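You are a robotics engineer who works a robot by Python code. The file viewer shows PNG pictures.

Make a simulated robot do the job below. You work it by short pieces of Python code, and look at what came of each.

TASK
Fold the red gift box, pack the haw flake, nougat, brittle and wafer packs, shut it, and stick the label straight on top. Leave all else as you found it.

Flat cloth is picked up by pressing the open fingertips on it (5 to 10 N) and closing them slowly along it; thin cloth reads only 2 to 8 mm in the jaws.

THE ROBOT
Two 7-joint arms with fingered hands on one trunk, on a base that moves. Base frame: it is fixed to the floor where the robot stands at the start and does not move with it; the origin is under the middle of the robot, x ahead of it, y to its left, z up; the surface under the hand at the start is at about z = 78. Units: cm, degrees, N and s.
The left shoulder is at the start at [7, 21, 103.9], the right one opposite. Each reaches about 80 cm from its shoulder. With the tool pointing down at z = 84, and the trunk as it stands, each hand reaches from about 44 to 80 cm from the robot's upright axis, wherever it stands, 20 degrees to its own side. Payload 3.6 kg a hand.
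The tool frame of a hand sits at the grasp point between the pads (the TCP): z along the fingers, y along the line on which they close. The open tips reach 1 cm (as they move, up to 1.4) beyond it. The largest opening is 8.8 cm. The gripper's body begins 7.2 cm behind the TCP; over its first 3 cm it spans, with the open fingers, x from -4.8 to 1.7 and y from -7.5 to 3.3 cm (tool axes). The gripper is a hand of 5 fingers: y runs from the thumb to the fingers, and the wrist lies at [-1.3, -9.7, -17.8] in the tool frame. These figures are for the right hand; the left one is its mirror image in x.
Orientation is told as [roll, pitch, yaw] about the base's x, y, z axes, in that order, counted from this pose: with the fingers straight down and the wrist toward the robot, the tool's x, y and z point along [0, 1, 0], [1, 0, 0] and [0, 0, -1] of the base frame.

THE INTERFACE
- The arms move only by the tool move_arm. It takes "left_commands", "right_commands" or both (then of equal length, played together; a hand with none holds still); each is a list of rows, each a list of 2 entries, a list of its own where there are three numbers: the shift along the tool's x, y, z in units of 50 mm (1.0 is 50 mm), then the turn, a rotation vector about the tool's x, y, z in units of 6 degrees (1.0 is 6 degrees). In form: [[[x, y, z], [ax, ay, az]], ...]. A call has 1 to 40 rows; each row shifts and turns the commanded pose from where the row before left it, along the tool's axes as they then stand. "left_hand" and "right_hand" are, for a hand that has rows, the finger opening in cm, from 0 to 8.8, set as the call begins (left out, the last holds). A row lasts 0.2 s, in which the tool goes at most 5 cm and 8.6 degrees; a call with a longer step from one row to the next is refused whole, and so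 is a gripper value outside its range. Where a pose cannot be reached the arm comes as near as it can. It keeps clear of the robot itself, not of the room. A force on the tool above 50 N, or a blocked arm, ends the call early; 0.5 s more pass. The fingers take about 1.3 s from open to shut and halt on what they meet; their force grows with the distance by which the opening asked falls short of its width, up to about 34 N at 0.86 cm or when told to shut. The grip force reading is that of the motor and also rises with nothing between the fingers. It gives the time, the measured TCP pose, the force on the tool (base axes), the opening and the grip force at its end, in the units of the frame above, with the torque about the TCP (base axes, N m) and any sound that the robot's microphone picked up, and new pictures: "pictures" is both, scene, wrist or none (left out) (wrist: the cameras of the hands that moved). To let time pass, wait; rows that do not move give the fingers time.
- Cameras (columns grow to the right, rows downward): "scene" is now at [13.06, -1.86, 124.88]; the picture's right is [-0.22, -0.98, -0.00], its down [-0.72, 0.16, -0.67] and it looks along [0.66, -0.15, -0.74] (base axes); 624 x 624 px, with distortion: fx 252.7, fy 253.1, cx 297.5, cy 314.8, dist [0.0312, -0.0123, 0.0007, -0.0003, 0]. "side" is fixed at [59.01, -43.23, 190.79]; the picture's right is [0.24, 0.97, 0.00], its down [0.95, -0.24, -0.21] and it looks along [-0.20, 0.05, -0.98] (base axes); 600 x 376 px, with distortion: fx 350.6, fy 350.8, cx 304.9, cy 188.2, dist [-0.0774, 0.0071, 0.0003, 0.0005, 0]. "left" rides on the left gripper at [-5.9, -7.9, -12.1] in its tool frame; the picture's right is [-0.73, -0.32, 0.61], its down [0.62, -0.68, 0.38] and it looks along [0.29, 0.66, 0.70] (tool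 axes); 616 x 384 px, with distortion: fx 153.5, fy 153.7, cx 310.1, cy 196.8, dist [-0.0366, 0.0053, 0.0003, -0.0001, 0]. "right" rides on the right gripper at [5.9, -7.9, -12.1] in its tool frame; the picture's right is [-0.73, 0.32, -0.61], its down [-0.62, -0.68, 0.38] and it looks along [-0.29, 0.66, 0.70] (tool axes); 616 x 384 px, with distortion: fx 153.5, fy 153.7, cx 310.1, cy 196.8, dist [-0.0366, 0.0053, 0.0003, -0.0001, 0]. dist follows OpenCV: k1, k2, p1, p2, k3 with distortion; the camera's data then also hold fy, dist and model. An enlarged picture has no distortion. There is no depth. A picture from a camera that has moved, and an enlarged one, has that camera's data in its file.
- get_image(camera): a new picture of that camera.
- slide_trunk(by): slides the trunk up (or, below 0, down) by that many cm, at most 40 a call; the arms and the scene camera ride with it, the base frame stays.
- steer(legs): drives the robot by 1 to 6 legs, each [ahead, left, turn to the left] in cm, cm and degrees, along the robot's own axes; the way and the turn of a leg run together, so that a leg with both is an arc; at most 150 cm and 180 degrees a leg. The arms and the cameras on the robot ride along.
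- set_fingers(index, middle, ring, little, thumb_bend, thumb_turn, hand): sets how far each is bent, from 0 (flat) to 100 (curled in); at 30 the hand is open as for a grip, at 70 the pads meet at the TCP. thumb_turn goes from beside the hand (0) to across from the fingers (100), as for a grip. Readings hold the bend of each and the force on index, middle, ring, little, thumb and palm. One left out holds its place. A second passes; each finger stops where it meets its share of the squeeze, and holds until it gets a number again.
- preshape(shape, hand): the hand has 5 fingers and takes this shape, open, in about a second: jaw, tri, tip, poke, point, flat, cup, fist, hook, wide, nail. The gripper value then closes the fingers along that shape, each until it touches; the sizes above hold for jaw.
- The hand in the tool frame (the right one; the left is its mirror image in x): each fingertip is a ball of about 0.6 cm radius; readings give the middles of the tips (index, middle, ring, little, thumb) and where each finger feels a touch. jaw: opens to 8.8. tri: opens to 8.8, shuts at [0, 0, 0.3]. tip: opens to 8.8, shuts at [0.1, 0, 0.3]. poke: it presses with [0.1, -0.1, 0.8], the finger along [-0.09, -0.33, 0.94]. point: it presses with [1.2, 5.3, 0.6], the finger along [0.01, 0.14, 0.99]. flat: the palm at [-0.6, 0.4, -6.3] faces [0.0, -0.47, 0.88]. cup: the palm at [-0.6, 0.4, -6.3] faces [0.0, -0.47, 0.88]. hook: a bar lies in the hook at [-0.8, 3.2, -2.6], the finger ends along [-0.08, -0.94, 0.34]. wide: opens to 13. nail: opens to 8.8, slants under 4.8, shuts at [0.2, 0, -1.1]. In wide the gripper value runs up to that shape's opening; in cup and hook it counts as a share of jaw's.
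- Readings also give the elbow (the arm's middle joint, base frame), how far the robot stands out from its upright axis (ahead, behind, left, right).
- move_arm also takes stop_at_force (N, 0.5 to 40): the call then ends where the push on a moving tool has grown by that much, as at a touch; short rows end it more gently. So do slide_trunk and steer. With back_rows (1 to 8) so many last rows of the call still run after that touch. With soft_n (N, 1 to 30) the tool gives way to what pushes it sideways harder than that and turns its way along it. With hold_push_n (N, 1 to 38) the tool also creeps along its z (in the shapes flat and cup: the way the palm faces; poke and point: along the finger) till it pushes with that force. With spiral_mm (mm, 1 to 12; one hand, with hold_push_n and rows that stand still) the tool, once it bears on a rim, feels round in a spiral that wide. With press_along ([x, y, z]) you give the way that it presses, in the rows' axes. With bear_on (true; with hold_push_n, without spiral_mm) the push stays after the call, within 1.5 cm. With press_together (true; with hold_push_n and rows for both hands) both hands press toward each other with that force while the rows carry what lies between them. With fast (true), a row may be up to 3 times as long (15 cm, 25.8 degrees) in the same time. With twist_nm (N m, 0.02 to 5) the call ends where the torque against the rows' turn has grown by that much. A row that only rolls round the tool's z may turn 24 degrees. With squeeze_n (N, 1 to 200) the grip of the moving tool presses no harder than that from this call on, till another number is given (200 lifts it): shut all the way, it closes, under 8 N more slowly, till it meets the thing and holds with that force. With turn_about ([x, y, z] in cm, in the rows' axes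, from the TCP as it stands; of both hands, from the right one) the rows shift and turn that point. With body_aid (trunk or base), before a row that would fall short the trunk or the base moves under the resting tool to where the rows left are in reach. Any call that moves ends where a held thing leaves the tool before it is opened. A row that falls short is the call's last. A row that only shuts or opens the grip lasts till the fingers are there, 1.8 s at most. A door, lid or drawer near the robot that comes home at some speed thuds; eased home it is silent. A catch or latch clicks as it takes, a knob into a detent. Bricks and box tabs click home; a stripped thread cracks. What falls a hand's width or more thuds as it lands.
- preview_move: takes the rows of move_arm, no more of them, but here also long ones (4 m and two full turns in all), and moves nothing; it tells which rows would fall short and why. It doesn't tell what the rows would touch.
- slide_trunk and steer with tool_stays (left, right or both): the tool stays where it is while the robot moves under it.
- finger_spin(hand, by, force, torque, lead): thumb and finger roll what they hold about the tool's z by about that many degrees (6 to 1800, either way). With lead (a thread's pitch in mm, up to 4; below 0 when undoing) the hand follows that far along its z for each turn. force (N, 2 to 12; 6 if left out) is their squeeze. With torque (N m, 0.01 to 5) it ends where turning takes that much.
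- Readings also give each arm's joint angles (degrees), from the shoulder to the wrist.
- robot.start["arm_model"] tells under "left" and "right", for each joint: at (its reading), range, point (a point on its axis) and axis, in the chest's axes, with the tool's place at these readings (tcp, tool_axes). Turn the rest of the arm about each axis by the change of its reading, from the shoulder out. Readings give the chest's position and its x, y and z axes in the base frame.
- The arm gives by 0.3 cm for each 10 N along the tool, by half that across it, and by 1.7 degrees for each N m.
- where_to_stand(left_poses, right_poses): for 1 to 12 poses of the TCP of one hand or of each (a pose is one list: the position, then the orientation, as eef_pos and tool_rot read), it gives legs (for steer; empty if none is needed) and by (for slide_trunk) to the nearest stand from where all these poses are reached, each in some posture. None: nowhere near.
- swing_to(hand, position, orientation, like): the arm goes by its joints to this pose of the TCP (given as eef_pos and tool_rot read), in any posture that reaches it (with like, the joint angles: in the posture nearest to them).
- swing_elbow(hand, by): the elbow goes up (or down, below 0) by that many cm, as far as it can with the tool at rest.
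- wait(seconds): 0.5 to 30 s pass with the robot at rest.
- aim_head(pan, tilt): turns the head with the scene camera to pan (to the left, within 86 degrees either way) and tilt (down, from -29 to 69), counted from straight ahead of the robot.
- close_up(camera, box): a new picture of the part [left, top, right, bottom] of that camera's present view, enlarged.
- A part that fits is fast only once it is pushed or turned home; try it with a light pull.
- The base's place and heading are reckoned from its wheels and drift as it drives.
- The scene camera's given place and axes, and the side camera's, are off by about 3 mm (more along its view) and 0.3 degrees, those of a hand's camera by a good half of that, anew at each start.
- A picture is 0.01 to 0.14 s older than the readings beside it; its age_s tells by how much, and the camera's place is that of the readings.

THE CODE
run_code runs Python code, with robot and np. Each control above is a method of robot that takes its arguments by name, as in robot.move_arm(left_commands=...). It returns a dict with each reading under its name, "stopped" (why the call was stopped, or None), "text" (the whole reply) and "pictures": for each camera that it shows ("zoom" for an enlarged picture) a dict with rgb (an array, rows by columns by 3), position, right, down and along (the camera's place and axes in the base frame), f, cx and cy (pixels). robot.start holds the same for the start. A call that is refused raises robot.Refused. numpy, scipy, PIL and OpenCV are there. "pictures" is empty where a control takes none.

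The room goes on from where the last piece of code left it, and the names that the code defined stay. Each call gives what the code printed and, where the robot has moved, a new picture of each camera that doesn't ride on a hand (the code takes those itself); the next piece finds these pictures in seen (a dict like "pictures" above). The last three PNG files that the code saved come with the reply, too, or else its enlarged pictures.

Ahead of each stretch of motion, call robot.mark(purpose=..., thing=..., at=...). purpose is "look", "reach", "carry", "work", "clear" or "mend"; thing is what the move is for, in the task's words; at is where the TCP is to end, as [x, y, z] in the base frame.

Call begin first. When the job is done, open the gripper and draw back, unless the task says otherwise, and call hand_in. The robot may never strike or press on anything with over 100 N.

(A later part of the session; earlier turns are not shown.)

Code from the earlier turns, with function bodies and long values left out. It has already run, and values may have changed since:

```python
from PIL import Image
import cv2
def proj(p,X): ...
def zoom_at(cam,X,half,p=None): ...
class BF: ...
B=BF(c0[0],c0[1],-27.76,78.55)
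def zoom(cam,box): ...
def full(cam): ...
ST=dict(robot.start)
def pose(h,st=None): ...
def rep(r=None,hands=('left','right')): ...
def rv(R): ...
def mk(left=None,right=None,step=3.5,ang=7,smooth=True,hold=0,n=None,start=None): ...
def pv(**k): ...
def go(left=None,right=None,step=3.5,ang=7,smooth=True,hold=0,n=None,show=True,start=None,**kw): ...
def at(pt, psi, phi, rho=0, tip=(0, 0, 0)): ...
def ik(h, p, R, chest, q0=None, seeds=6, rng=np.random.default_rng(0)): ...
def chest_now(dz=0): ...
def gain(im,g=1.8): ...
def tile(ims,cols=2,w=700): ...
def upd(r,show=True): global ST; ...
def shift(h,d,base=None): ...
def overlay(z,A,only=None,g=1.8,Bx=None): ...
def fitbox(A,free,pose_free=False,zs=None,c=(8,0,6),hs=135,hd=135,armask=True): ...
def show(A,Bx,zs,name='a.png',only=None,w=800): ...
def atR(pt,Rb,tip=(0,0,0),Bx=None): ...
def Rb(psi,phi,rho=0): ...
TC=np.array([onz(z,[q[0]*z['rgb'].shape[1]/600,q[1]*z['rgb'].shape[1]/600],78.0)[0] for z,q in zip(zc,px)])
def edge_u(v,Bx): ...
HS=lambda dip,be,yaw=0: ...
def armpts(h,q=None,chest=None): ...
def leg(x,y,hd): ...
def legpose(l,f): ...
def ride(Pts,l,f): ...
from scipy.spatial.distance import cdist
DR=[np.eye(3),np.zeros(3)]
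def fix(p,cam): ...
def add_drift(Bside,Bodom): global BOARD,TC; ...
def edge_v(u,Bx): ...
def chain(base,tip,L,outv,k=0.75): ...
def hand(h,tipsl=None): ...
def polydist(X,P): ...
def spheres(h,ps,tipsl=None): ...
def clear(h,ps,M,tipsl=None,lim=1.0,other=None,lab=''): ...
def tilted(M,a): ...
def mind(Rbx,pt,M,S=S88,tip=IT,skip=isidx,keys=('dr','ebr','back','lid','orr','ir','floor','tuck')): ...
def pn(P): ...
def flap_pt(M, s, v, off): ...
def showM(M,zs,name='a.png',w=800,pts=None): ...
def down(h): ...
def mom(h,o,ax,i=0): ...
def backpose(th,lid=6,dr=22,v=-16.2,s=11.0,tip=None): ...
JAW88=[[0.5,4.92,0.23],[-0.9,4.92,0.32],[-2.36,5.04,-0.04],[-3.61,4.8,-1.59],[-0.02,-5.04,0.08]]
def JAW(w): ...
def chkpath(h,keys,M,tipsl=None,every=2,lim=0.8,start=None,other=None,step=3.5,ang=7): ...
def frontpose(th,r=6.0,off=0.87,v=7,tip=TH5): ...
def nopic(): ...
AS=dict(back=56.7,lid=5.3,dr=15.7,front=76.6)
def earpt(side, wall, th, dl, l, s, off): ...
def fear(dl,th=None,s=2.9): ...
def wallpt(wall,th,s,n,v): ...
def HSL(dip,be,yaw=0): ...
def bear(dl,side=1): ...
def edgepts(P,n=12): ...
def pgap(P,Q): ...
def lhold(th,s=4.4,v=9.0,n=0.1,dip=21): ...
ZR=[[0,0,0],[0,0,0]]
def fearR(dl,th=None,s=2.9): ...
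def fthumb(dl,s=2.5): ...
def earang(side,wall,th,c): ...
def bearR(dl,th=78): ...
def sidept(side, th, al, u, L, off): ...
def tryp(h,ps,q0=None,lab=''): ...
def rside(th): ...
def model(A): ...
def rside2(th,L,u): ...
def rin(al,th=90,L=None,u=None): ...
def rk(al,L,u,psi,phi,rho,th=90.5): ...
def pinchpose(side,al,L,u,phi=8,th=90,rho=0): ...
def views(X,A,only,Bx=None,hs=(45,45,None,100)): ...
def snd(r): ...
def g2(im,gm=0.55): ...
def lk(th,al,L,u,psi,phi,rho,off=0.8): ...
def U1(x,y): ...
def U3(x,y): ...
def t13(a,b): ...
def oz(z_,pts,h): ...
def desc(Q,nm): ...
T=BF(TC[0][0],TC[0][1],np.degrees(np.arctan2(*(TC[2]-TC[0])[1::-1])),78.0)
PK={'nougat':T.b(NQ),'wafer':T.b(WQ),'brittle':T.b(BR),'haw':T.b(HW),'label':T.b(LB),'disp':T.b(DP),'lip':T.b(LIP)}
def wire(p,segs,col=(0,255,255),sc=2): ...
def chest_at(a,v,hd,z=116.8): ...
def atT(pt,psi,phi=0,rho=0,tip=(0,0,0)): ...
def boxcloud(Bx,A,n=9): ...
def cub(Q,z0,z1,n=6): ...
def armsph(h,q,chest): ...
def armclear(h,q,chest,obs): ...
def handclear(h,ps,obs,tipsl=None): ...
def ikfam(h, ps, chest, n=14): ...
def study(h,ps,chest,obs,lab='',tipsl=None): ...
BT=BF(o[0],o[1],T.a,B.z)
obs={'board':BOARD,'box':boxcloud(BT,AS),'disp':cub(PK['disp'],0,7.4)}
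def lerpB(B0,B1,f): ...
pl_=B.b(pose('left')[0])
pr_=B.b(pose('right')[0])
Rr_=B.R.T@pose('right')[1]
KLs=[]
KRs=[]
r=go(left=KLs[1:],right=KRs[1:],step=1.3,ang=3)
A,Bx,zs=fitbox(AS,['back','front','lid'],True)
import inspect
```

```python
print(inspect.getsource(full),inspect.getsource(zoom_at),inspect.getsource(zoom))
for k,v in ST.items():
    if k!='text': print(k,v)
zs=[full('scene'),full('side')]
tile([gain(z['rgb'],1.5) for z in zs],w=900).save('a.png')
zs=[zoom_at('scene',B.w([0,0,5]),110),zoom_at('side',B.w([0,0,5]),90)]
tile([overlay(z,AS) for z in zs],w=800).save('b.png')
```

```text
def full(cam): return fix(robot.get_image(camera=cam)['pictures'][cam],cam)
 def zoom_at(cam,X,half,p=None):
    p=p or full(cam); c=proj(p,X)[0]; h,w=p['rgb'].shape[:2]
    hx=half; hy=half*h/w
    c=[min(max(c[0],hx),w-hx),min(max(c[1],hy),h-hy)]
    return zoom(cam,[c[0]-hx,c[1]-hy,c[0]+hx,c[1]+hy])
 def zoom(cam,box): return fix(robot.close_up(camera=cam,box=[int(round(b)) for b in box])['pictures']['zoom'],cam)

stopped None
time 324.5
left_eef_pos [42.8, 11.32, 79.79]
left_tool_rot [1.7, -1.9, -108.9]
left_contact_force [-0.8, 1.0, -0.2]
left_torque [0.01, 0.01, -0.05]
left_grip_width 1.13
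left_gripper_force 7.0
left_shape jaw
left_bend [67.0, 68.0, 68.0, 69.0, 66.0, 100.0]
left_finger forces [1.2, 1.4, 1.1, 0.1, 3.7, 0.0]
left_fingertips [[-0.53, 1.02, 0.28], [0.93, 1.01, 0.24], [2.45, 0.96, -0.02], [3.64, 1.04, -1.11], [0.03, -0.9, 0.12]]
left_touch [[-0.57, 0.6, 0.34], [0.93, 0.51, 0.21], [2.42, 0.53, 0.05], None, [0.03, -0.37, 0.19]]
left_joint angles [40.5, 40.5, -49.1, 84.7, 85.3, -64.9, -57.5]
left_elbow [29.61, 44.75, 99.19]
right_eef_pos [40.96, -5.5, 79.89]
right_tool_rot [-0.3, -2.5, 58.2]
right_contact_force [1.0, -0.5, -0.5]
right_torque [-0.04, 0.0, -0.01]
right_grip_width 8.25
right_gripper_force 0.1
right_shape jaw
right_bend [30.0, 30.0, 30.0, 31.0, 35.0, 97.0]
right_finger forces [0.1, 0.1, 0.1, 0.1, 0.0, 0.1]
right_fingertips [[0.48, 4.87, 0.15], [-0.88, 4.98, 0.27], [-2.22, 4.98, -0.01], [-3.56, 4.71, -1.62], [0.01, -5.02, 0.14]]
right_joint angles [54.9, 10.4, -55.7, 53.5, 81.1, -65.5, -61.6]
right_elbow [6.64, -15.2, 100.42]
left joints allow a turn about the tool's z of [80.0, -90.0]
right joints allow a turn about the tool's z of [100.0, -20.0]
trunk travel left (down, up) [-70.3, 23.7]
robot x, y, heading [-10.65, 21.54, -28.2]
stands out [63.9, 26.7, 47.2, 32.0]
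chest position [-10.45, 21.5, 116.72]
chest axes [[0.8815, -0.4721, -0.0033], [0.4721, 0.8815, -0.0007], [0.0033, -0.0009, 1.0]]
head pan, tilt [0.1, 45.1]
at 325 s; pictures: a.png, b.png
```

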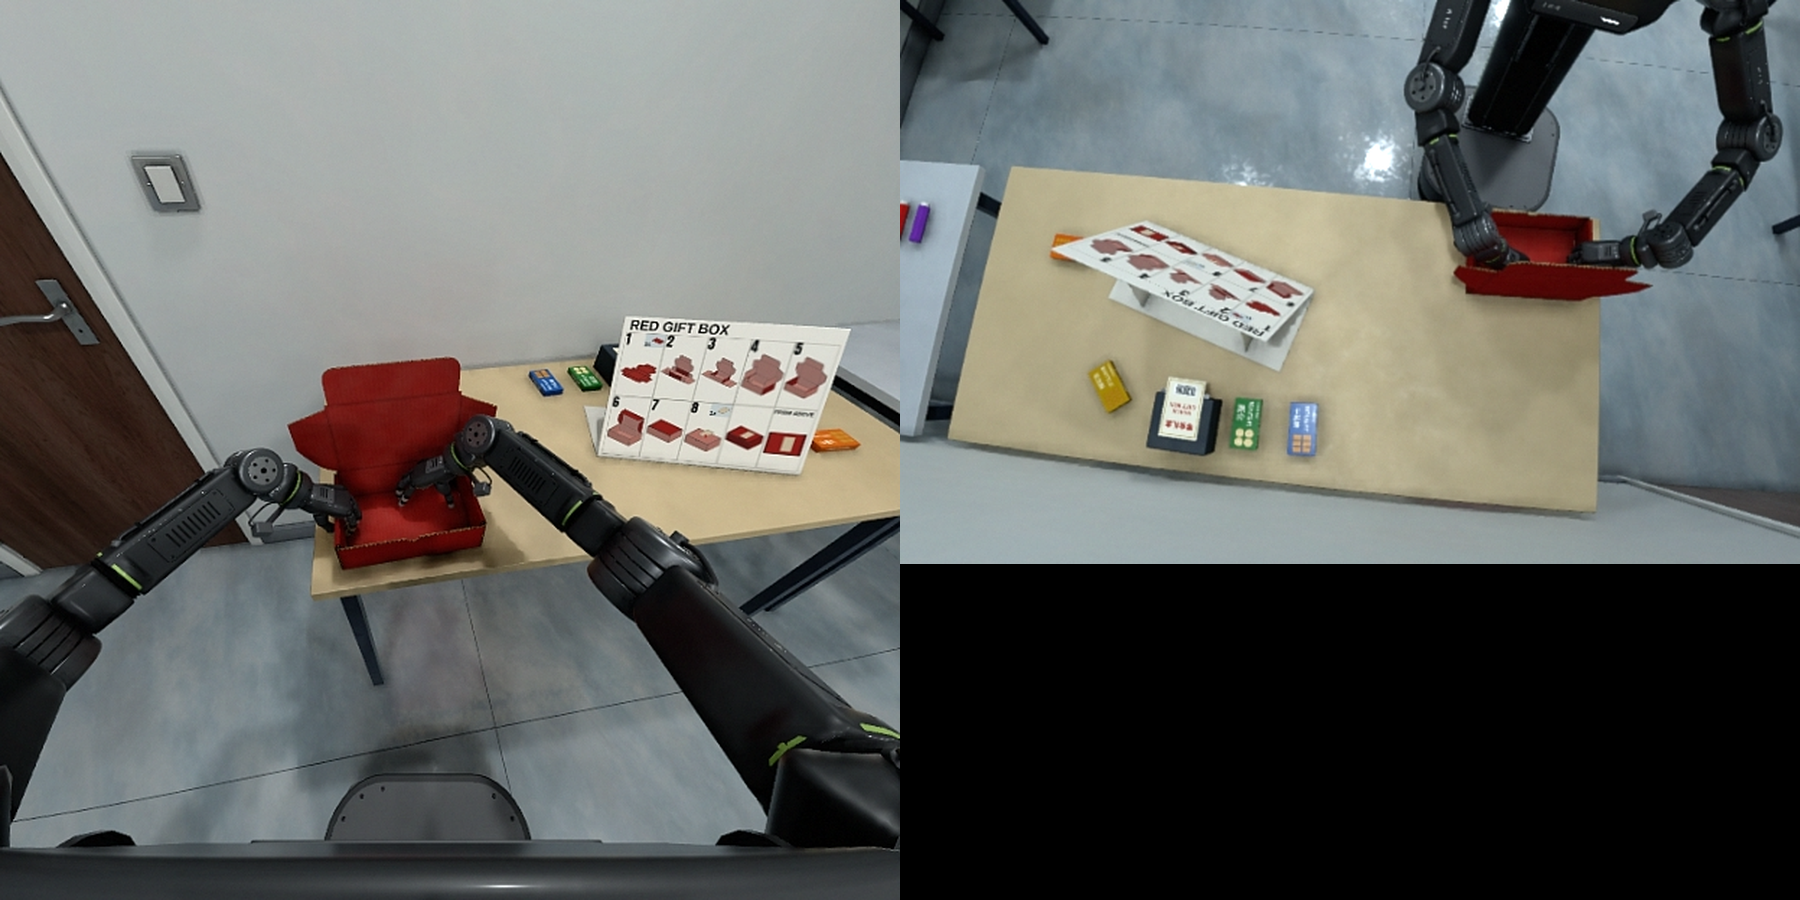

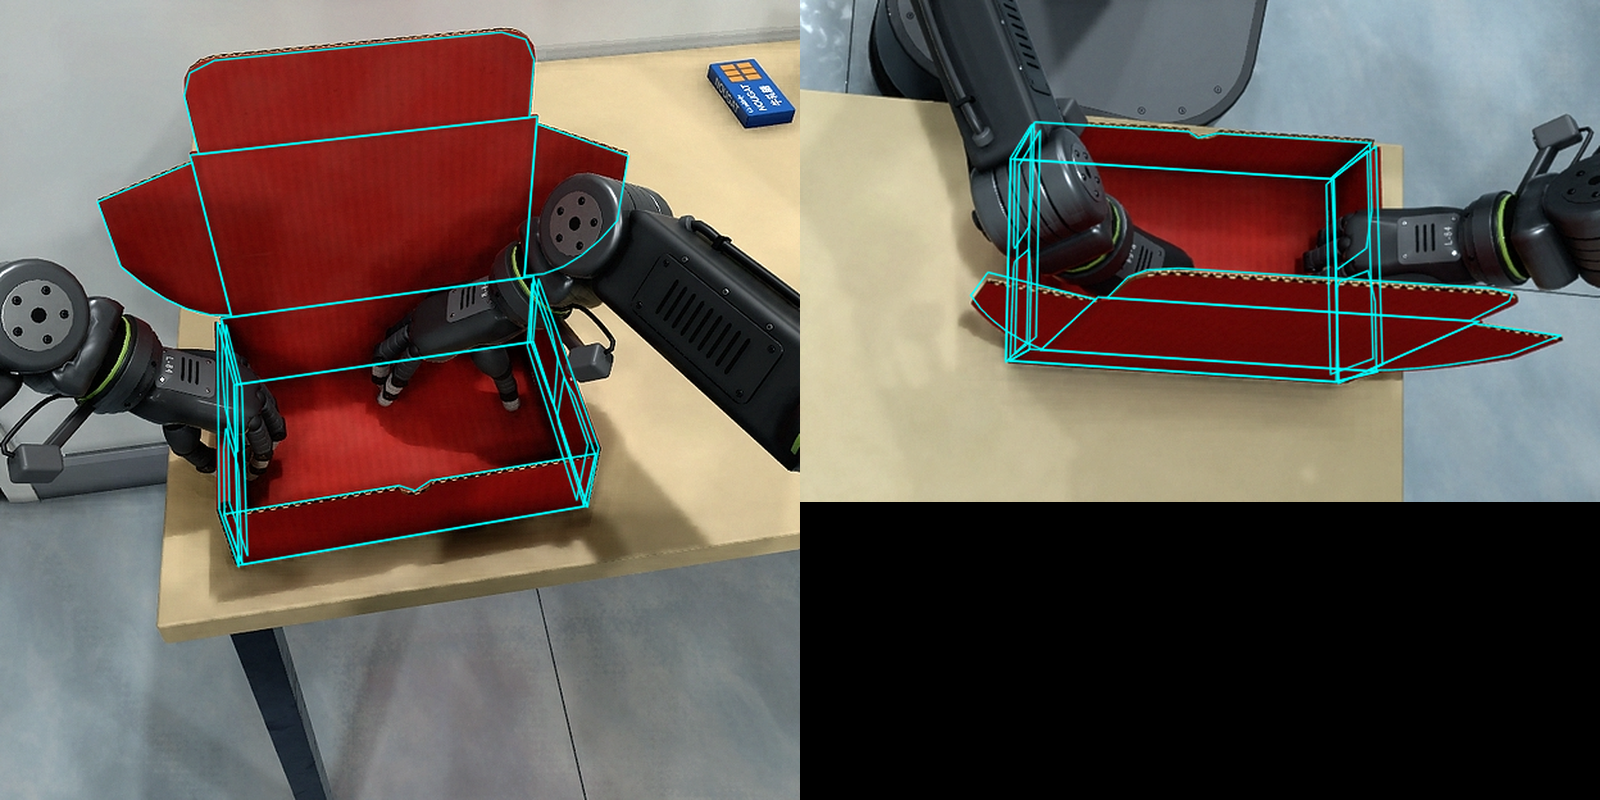

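```python
z1=zoom('scene',[410,270,510,335]); z2=zoom('scene',[480,270,580,335])
z3=zoom('scene',[415,210,600,335])
tile([gain(z['rgb'],1.2) for z in (z1,z2)],w=900).save('a.png')
tile([gain(z3['rgb'],1.2)],cols=1,w=1400).save('b.png')
```

```text
at 325 s; pictures: a.png, b.png
```

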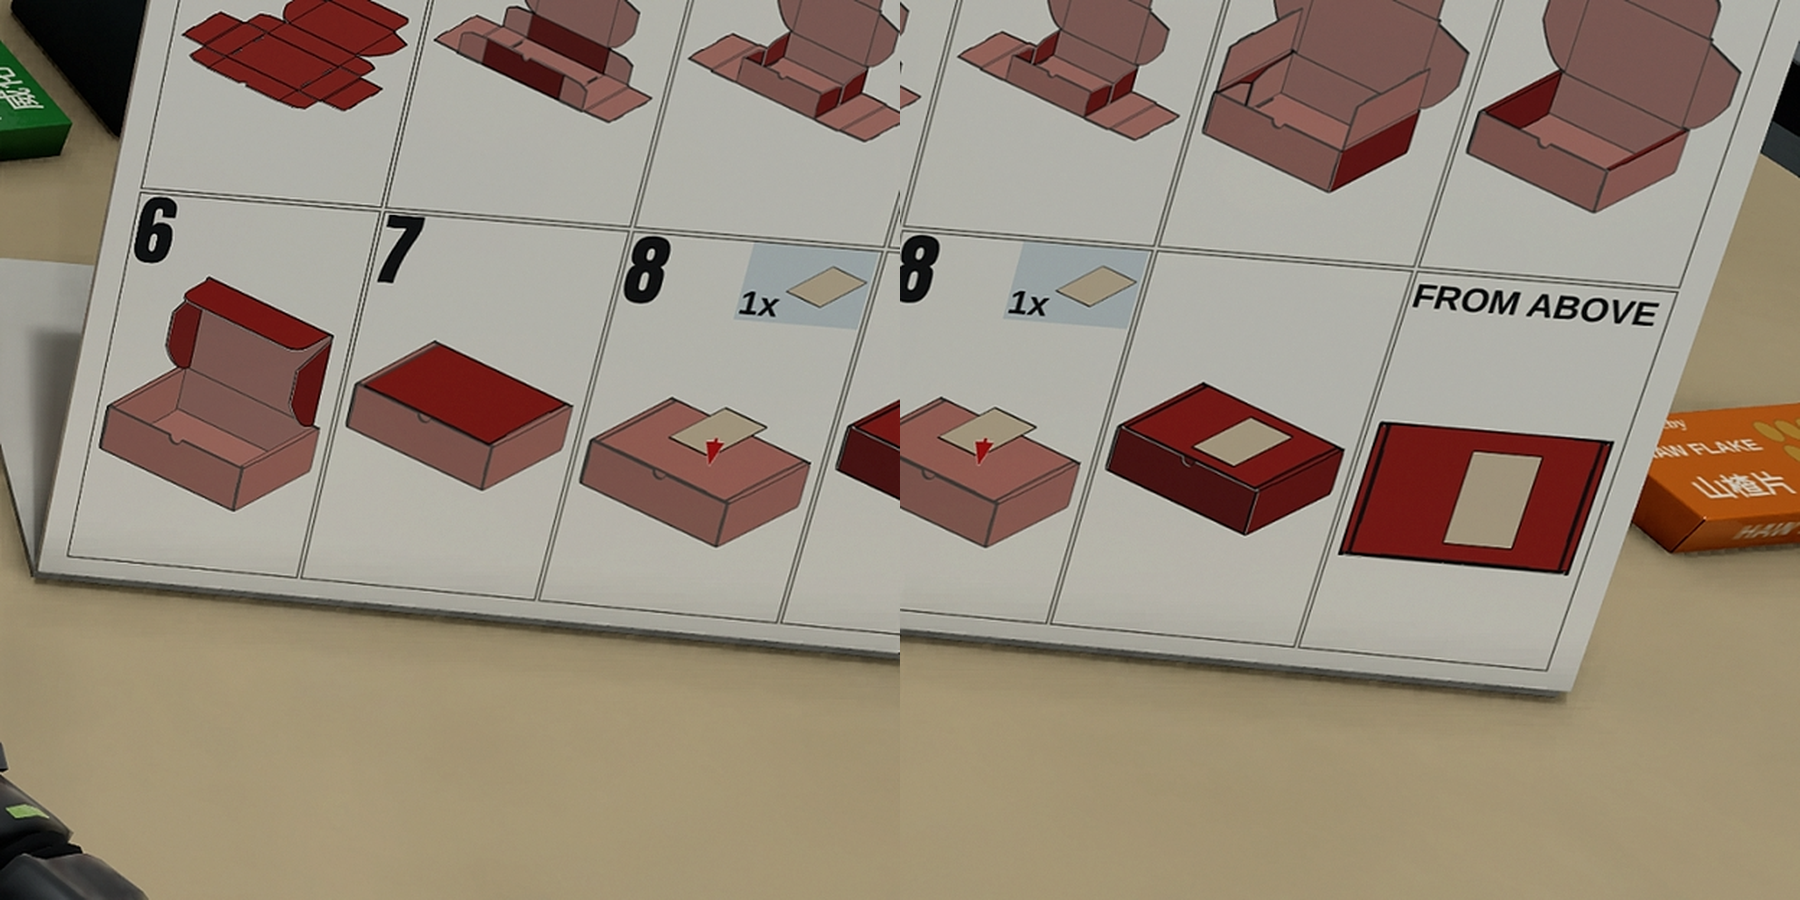

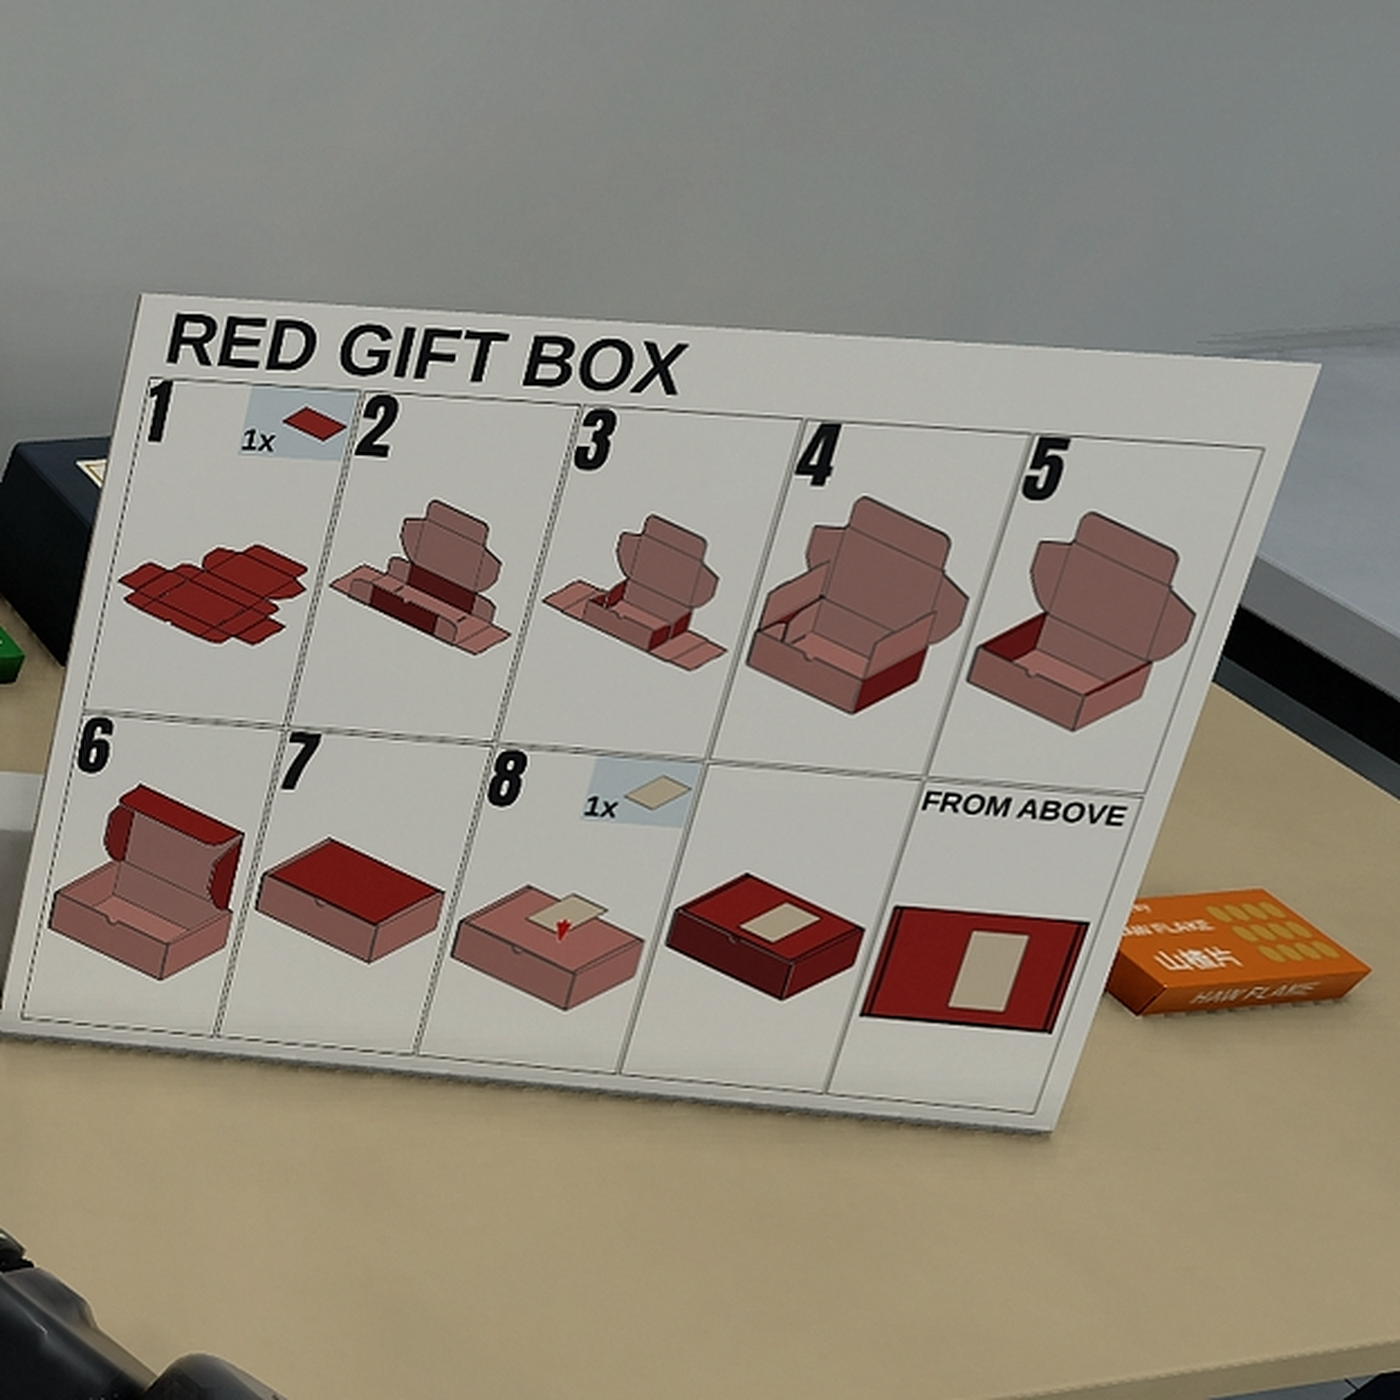

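```python
def robT():
    x,y,h=ST['robot x, y, heading']; p=T.b([x,y,78]); return p[0],p[1],h-T.a
def rel(x,y,z,psi,phi=0,rho=0):
    X,Y,H=ST['robot x, y, heading']; F=BF(X,Y,H,78.0); return atR([x,y,z],Rb(psi,phi,rho),(0,0,0),F)
def legT(a,v,hd):
    o=T.w([a,v,0]); return leg(o[0],o[1],T.a+hd)
print(robT())
LT=rel(30,36,15,-77,2,10); RT=rel(28,-36,15,7.4,0,5)
for h,ps in(('left',LT),('right',RT)):
    tryp(h,ps); print(T.b(ps[0]).round(1))
rep()
```

```text
(np.float64(-43.139098460976896), np.float64(-13.701369858333253), np.float64(-8.939487436617437))
 [-18.6  35.8  14.8] [ 41. 114. -68. 128. -43.  40.  85.] e0.00 m16
[-7.9 17.2 15. ]
 [-34.1 -34.6  14.8] [ 15. 131. -63. 144. -23.  -8. 127.] e0.49 m0
[-21.1 -53.6  15. ]
t 324.5 left box [-0.78 12.24  1.56] ang [-91.5   1.9   1.7] F [-1.1  0.7 -0.2] w 1.13 ff [1.2, 1.4, 1.1, 0.1, 3.7, 0.0] q6 -64.9
t 324.5 right box [ 2.5  -4.36  1.66] ang [75.6  2.5 -0.3] F [ 1.1 -0.2 -0.5] w 8.25 ff [0.1, 0.1, 0.1, 0.1, 0.0, 0.1] q6 -65.5
at 325 s; pictures: none, as the robot has not moved
```

```python
for x,y,z in[(34,-34,14),(37,-34,14),(40,-34,14),(37,-36,12)]:
    tryp('right',rel(x,y,z,7.4,0,5),lab=str((x,y,z)))
for x,y,z in[(34,36,14),(38,36,14),(42,36,14)]:
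    tryp('left',rel(x,y,z,-77,2,18),lab=str((x,y,z)))
obs['box']=boxcloud(B,AS)
print(obs.keys())
for S1 in[(-11,-86,-10),(-14,-86,-10)]:
    ch=chest_at(*S1)
    study('right',atT([19,-118.2,1.2],-2.6,0,5),ch,obs,'haw')
    study('left',atT([51.5,-62.3,1.2],-87,2,18),ch,obs,'nougat')
```

```text
(34, -34, 14) [-27.8 -33.8  13.8] [ 13. 118. -48. 140.  35. -20.  74.] e0.00 m4
(37, -34, 14) [-24.9 -34.3  13.8] [  6. 114. -38. 136.  44. -21.  68.] e0.00 m8
(40, -34, 14) [-21.9 -34.9  13.8] [-34.  71.  28. 131.  62. -59.  27.] e0.00 m13
(37, -36, 12) [-25.2 -36.3  11.8] [-40.  60.  34. 132.  62. -62.  17.] e0.00 m12
(34, 36, 14) [-14.7  35.   13.8] [ 78. 108. -97. 126. 118. -43. -84.] e0.00 m18
(38, 36, 14) [-10.8  34.3  13.8] [-38.  68.  36. 120. 102. -63. -73.] e0.00 m18
(42, 36, 14) [-6.8 33.5 13.8] [ 64.  93. -80. 113. 120. -44. -81.] e0.00 m31
dict_keys(['board', 'box', 'disp'])
haw hand {'table': (0.1, 'middle3')} 
   q [  62.   82. -110.  133.    9.  -42.   84.] m11 elbow [  -8. -138.   35.] {'board': 12.6, 'box': 73.8, 'disp': 44.3, 'table': 13.3}
   q [ 44.  83. -90. 133.  11. -42.  80.] m11 elbow [  -9. -138.   34.] {'board': 12.6, 'box': 73.8, 'disp': 44.3, 'table': 13.3}
   q [ 25.  82. -70. 133.  13. -43.  76.] m11 elbow [ -10. -138.   33.] {'board': 12.6, 'box': 73.8, 'disp': 44.2, 'table': 13.3}
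   q [  6.  81. -50. 133.  15. -43.  72.] m11 elbow [ -11. -138.   32.] {'board': 12.6, 'box': 73.8, 'disp': 44.2, 'table': 13.3}
   q [-12.  76. -30. 133.  18. -45.  64.] m11 elbow [ -12. -137.   30.] {'board': 12.6, 'box': 73.8, 'disp': 44.2, 'table': 13.3}
   q [-25.  63. -10. 133.  25. -50.  45.] m11 elbow [ -16. -134.   25.] {'board': 12.6, 'box': 73.8, 'disp': 44.2, 'table': 13.3}
   q [-25.  25.  10. 133.  30. -70.   4.] m11 elbow [ -19. -119.   13.] {'board': 12.6, 'box': 73.8, 'disp': 44.2, 'table': 11.3}
nougat hand {'table': (0.2, 'thumb3')} 
   q [  76.   55. -110.   65.  148.  -38. -109.] m16 elbow [ 22. -47.  33.] {'board': 12.1, 'box': 10.4, 'disp': 24.2, 'table': 12.7}
   q [  65.   56.  -90.   65.  131.  -43. -101.] m33 elbow [ 21. -46.  31.] {'board': 12.1, 'box': 8.0, 'disp': 24.2, 'table': 12.7}
   q [ 53.  55. -70.  65. 117. -48. -96.] m33 elbow [ 20. -46.  28.] {'board': 12.0, 'box': 6.3, 'disp': 24.2, 'table': 12.7}
   q [ 43.  51. -50.  65. 104. -55. -92.] m26 elbow [ 19. -47.  25.] {'board': 11.7, 'box': 5.6, 'disp': 24.2, 'table': 12.7}
   q [ 35.  45. -30.  65.  89. -64. -91.] m17 elbow [ 18. -49.  22.] {'board': 10.7, 'box': 6.8, 'disp': 24.2, 'table': 12.7}
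   q [ 30.  35. -10.  65.  73. -75. -93.] m6 elbow [ 17. -52.  18.] {'board': 9.0, 'box': 10.2, 'disp': 24.2, 'table': 11.8}
haw hand {'table': (0.1, 'middle3')} 
   q [  66.   78. -110.  129.   14.  -42.   82.] m15 elbow [  -8. -138.   34.] {'board': 12.6, 'box': 74.8, 'disp': 44.3, 'table': 13.3}
   q [ 48.  79. -90. 129.  17. -43.  76.] m15 elbow [ -10. -138.   33.] {'board': 12.6, 'box': 74.8, 'disp': 44.2, 'table': 13.3}
   q [ 29.  78. -70. 129.  19. -44.  71.] m15 elbow [ -11. -138.   31.] {'board': 12.6, 'box': 74.8, 'disp': 44.2, 'table': 13.3}
   q [ 11.  76. -50. 129.  22. -46.  64.] m15 elbow [ -12. -137.   30.] {'board': 12.6, 'box': 74.8, 'disp': 44.2, 'table': 13.3}
   q [ -5.  70. -30. 129.  25. -49.  54.] m15 elbow [ -15. -136.   27.] {'board': 12.6, 'box': 74.8, 'disp': 44.2, 'table': 13.3}
   q [-17.  54. -10. 129.  29. -57.  34.] m15 elbow [ -18. -131.   20.] {'board': 12.6, 'box': 74.8, 'disp': 44.2, 'table': 13.3}
   q [-17.  18.  10. 129.  28. -76.  -1.] m5 elbow [ -18. -116.   10.] {'board': 12.6, 'box': 74.8, 'disp': 44.2, 'table': 10.3}
nougat hand {'table': (0.2, 'thumb3')} 
   q [  75.   48. -110.   52.  153.  -44. -113.] m11 elbow [ 21. -49.  32.] {'board': 11.1, 'box': 11.7, 'disp': 24.2, 'table': 12.7}
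   q [  66.   49.  -90.   52.  135.  -48. -106.] m29 elbow [ 20. -49.  30.] {'board': 11.1, 'box': 9.8, 'disp': 24.2, 'table': 12.7}
   q [  57.   48.  -70.   52.  119.  -53. -101.] m28 elbow [ 19. -49.  27.] {'board': 10.9, 'box': 8.6, 'disp': 24.2, 'table': 12.7}
   q [ 49.  45. -50.  52. 103. -59. -98.] m22 elbow [ 18. -50.  25.] {'board': 10.4, 'box': 8.5, 'disp': 24.2, 'table': 12.7}
   q [ 42.  39. -30.  52.  87. -67. -97.] m14 elbow [ 18. -52.  22.] {'board': 9.5, 'box': 9.7, 'disp': 24.2, 'table': 12.7}
   q [ 39.  31. -10.  52.  70. -76. -99.] m5 elbow [ 18. -54.  20.] {'board': 7.9, 'box': 12.5, 'disp': 24.2, 'table': 12.7}
at 325 s; pictures: none, as the robot has not moved
```

```python
LT=rel(40,35,14,-77,2,14); RT=rel(39,-34,13,7.4,0,5)
M=model(AS)
KL=[shift('left',[0,0.2,0.3]),shift('left',[-0.3,0.2,5]),shift('left',[-1,0.8,10]),LT]
KR=[shift('right',[-0.2,0,0.4]),shift('right',[-1.5,0,5]),at([-3,-5,11],70,2,0),at([-13,-19,14],35,1,2),RT]
chkpath('left',KL,M,JAW88,lim=2); chkpath('right',KR,M,JAW88,lim=2)
r=pv(left=KL,right=KR)
```

```text
left 11 rows; near: {'ebl': (1.9, 'palm', '1/11'), 'ol': (1.4, 'palm', '1/11'), 'il': (1.1, 'palm', '1/11')}
right 15 rows; near: {'back': (1.1, 'little2', '1/15'), 'lid': (1.2, 'little1', '1/15'), 'dr': (0.8, 'wrist', '1/15'), 'ir': (1.9, 'thumb3', '1/15')}
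every row is in reach
left fingertips at the last pose, as now bent (base frame): [[40.5, 32.7, 91.5], [41.8, 32.3, 92.0], [43.1, 32.1, 92.5], [44.0, 31.8, 93.9], [41.4, 34.4, 91.8]]
right fingertips at the last pose, as now bent (base frame): [[12.4, -28.2, 91.0], [12.0, -29.5, 90.8], [11.5, -30.8, 91.0], [10.7, -32.1, 92.5], [2.9, -25.2, 91.1]]
at 325 s; pictures: scene, side
```

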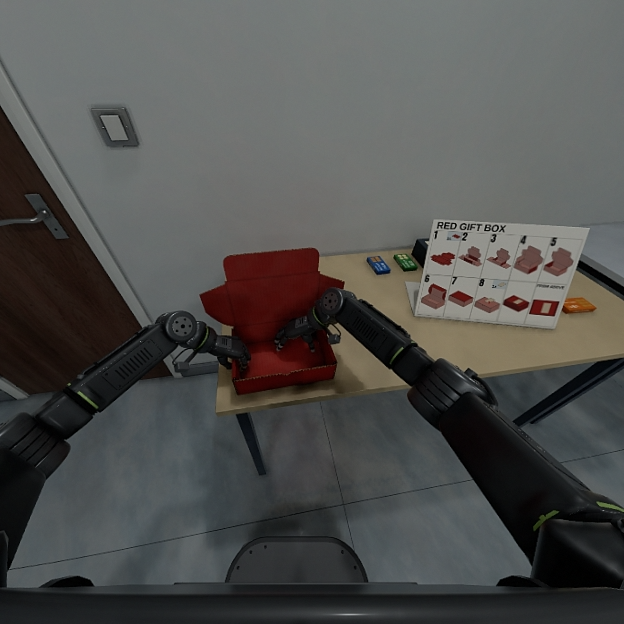

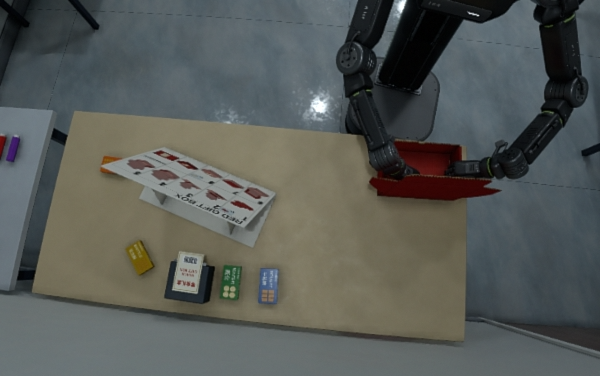

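```python
robot.mark(purpose='clear',thing='red gift box',at=[float(v) for v in LT[0]])
c=mk(KL,KR)
for k in c: c[k]=[ZR,ZR]+c[k]
print(ZR)
r=upd(robot.move_arm(**c,left_hand=8.8,right_hand=8.8,squeeze_n=12)); snd(r)
print(ST['left_joint angles'],ST['right_joint angles'],T.b(ST['left_elbow']),T.b(ST['right_elbow']),ST['stands out'],ST['chest position'])
A2,Bx,zs=fitbox(AS,['back','front','lid','dr','dl','tuck'],True); show(A2,Bx,zs)
```

```text
[[0, 0, 0], [0, 0, 0]]
t 334.1 left box [-9.01 33.09 13.52] ang [-87.7   1.8  14. ] F [ 1.  -0.1  0.5] w 8.26 ff [0.0, 0.1, 0.0, 0.0, 0.0, 0.0] q6 -42.0
t 334.1 right box [-22.99 -34.6   12.89] ang [-2.9 -0.1  4.9] F [-0.4 -0.8  0. ] w 8.25 ff [0.0, 0.0, 0.1, 0.0, 0.0, 0.1] q6 -33.0
sounds: []
[25.6, 97.1, -44.8, 115.6, 124.7, -42.0, -81.6] [27.2, 101.9, -50.9, 132.5, 57.3, -33.0, 47.2] [-27.32  36.32  41.17] [-44.51 -65.44  43.14] [45.6, 26.7, 58.1, 58.5] [-10.6, 21.6, 116.78]
{'back': 84.7, 'front': 87.0, 'lid': 5.0, 'dr': 15.8, 'dl': 3.7, 'tuck': 3.5} pose shift [ 0.02  0.11 -0.07]
at 334 s; pictures: scene, side, a.png
```

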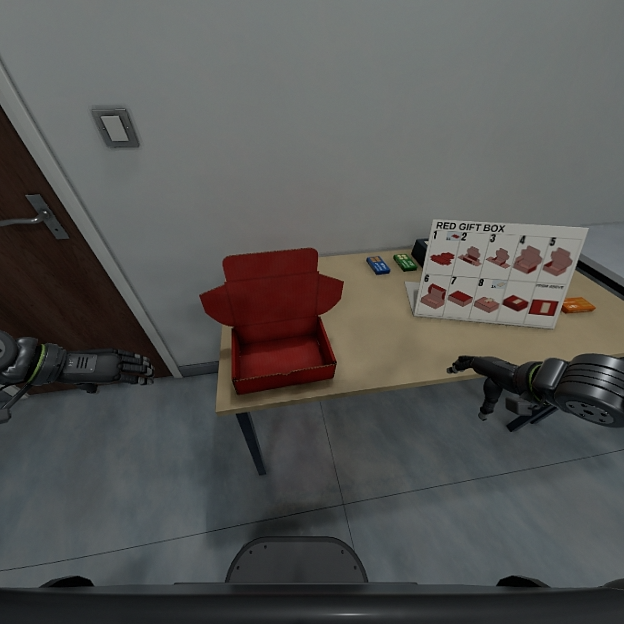

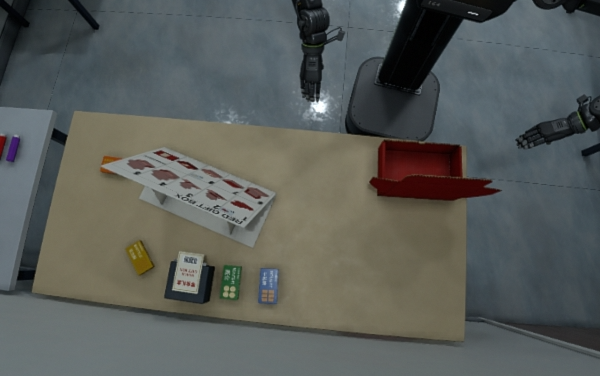

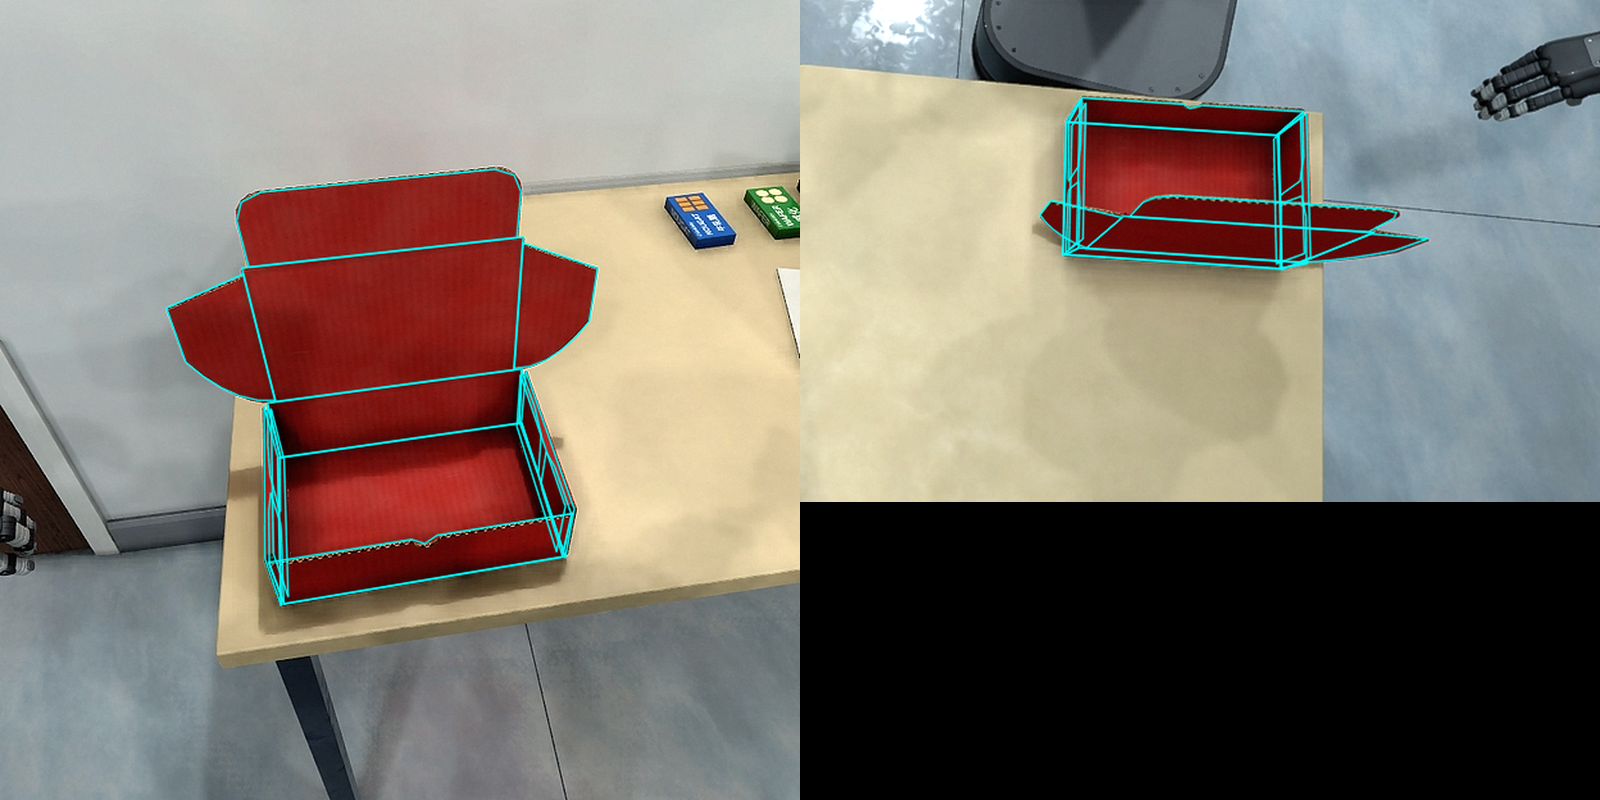

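```python
AS.update({k:float(A2[k]) for k in('back','front','lid','dr','dl','tuck')}); B.set(Bx.x,Bx.y,Bx.a)
print(DR)
BinT=(T.b(B.o)[:2],B.a-T.a); print(BinT)
def robpts():
    X=[];r=[]
    for h in('left','right'):
        a,b=armsph(h,ST[h+'_joint angles'],chest_now()); X.append(a); r.append(b)
        S,N=hand(h); p,R=pose(h); X.append(S[:,:3]@R.T+p); r.append(S[:,3])
    return np.vstack(X),np.concatenate(r)
def legsT(W,extra=None):
    # W: list of table-frame stands; gives legs and prints least clearances
    global ST
    keep=ST; X,r=robpts(); L=[]
    if extra is not None: X=np.vstack([X,extra]); r=np.r_[r,np.full(len(extra),0.2)]
    ST=dict(ST)
    for w in W:
        l=legT(*w); L.append(l); best={k:(99,0) for k in obs}
        for f in np.linspace(0,1,30):
            Y=ride(X,l,f)
            for k,P in obs.items():
                d=(cdist(Y,P).min(1)-r); i=d.argmin()
                if d[i]<best[k][0]: best[k]=(round(float(d[i]),1),round(f,2),T.b(Y[i]).round(0))
        print(w,np.round(l,1),best); X=ride(X,l,1); ST['robot x, y, heading']=list(legpose(l,1))
    ST=keep; return L
obs['box']=boxcloud(B,AS)
LG=legsT([(-43,-87,-10),(-12,-87,-10)])
```

```text
[array([[ 1., -0.,  0.],
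       [ 0.,  1.,  0.],
       [ 0.,  0.,  1.]]), array([0.32, 0.04, 0.  ])]
(array([ 11.88, -17.82]), np.float64(1.7877133373632503))
(-43, -87, -10) [ 12.2 -72.3  -1.1] {'board': (19.4, np.float64(0.66), array([  -5., -103.,   13.])), 'box': (5.1, np.float64(0.34), array([ 2., -6., 13.])), 'disp': (45.5, np.float64(1.0), array([  6., -64.,  16.]))}
(-12, -87, -10) [30.5  5.4  0. ] {'board': (0.5, np.float64(0.93), array([ 31., -64.,  15.])), 'box': (11.3, np.float64(0.66), array([ 19., -49.,  31.])), 'disp': (20.5, np.float64(1.0), array([ 36., -64.,  14.]))}
at 334 s; pictures: none, as the robot has not moved
```

```python
for S1 in[(-12,-84,-6),(-12,-82,-9),(-13,-83,-7)]:
    LG=legsT([(-43,S1[1],S1[2]),S1])
    ch=chest_at(*S1)
    for h,ps in(('right',atT([19,-118.2,1.2],-2.6,0,5)),('left',atT([51.5,-62.3,1.2],-87,2,18))):
        q,e,m=ik(h,*ps,ch,ST[h+'_joint angles']); print('  ',h,q.round(0),'e%.2f m%.0f'%(e,m),armclear(h,q,ch,obs))
```

```text
(-43, -84, -6) [  9.3 -69.7   2.9] {'board': (18.1, np.float64(0.76), array([  -4., -106.,   13.])), 'box': (5.5, np.float64(0.24), array([ 3., -6., 14.])), 'disp': (49.6, np.float64(1.0), array([  4., -58.,  16.]))}
(-12, -84, -6) [30.8  3.2  0. ] {'board': (6.5, np.float64(0.97), array([ 30., -58.,  15.])), 'box': (7.2, np.float64(0.76), array([ 20., -43.,  31.])), 'disp': (26.4, np.float64(1.0), array([ 34., -58.,  14.]))}
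   right [  6.  89. -53. 131.  10. -37.  82.] e0.00 m13 {'board': 12.6, 'box': 71.7, 'disp': 44.3, 'table': 13.3}
   left [ 51.  43. -58.  58. 103. -55. -93.] e0.00 m26 {'board': 11.7, 'box': 5.8, 'disp': 24.2, 'table': 12.7}
(-43, -82, -9) [ 10.8 -67.4  -0.1] {'board': (19.1, np.float64(0.72), array([  -5., -104.,   13.])), 'box': (5.2, np.float64(0.38), array([ 2., -6., 13.])), 'disp': (48.2, np.float64(1.0), array([  5., -58.,  16.]))}
(-12, -82, -9) [30.6  4.8  0. ] {'board': (6.2, np.float64(0.93), array([ 30., -59.,  15.])), 'box': (7.2, np.float64(0.69), array([ 20., -43.,  31.])), 'disp': (25.3, np.float64(1.0), array([ 35., -58.,  14.]))}
   right [  6.  86. -50. 128.  18. -34.  72.] e0.00 m16 {'board': 12.6, 'box': 70.5, 'disp': 44.2, 'table': 13.3}
   left [ 47.  46. -54.  64. 100. -54. -88.] e0.00 m27 {'board': 12.2, 'box': 3.7, 'disp': 24.2, 'table': 12.7}
(-43, -83, -7) [  9.7 -68.6   1.9] {'board': (18.4, np.float64(0.72), array([  -4., -103.,   13.])), 'box': (5.4, np.float64(0.38), array([ 1., -6., 13.])), 'disp': (49.3, np.float64(1.0), array([  5., -57.,  16.]))}
(-13, -83, -7) [29.8  3.7  0. ] {'board': (6.7, np.float64(0.93), array([ 30., -58.,  15.])), 'box': (7.0, np.float64(0.72), array([ 19., -43.,  31.])), 'disp': (26.8, np.float64(1.0), array([ 34., -58.,  14.]))}
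   right [  6.  87. -50. 128.  16. -36.  75.] e0.00 m16 {'board': 12.6, 'box': 71.4, 'disp': 44.2, 'table': 13.3}
   left [ 53.  42. -60.  56. 105. -54. -93.] e0.00 m27 {'board': 11.7, 'box': 5.8, 'disp': 24.2, 'table': 12.7}
at 334 s; pictures: none, as the robot has not moved
```

```python
LG=legsT([(-43,-84.5,-6),(-12,-84.5,-6)])
robot.mark(purpose='reach',thing='haw flake pack and nougat pack',at=[float(v) for v in T.w([23,-122,13])])
r=upd(robot.steer(legs=LG)); snd(r); print(robT())
z=full('scene'); s=full('side')
def drawT(z,g=1.5):
    im=gain(z['rgb'],g).copy()
    Q={k:T.w(P) for k,P in PK.items()}; Q['table']=TC[[0,1,3,2]]; Q['board']=T.w(np.array([[22.2,-63.6,0.3],[10.1,-103.7,0.3],[24.7,-108,26.6],[36.9,-67.9,26.6]]))
    for k,P in Q.items():
        P=np.vstack([P,P[:1]]); W=np.vstack([np.linspace(P[i],P[i+1],30) for i in range(len(P)-1)])
        c=(W-z['position']); ok=(c@z['along'])>0.45*np.linalg.norm(c,axis=1)
        if ok.sum()<2: continue
        q=proj(z,W)
        for i in range(len(q)-1):
            if ok[i] and ok[i+1]: cv2.line(im,tuple(np.round(q[i]*16).astype(int)),tuple(np.round(q[i+1]*16).astype(int)),(0,255,255),1,cv2.LINE_AA,4)
    return im
Image.fromarray(drawT(zoom('scene',[0,0,624,624]))).save('a.png')
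```

```text
(-43, -84.5, -6) [  9.3 -70.2   2.9] {'board': (18.1, np.float64(0.72), array([  -4., -104.,   13.])), 'box': (5.5, np.float64(0.24), array([ 3., -7., 14.])), 'disp': (49.4, np.float64(1.0), array([  4., -58.,  16.]))}
(-12, -84.5, -6) [30.8  3.2  0. ] {'board': (6.0, np.float64(0.97), array([ 30., -59.,  15.])), 'box': (7.5, np.float64(0.76), array([ 20., -44.,  31.])), 'disp': (26.0, np.float64(1.0), array([ 34., -58.,  14.]))}
t 340.2 left box [ 17.76 -36.52  13.61] ang [-85.    1.8  14.1] F [-0.4 -0.4  0.6] w 8.26 ff [0.1, 0.1, 0.0, 0.0, 0.1, 0.1] q6 -41.8
t 340.2 right box [   7.24 -104.62   12.94] ang [-0.4 -0.1  4.9] F [-0.7 -0.1  0.2] w 8.25 ff [0.0, 0.0, 0.0, 0.0, 0.0, 0.0] q6 -33.6
sounds: []
(np.float64(-12.86772002842208), np.float64(-84.29729500839454), np.float64(-6.139487436617436))
at 340 s; pictures: scene, side, a.png
```

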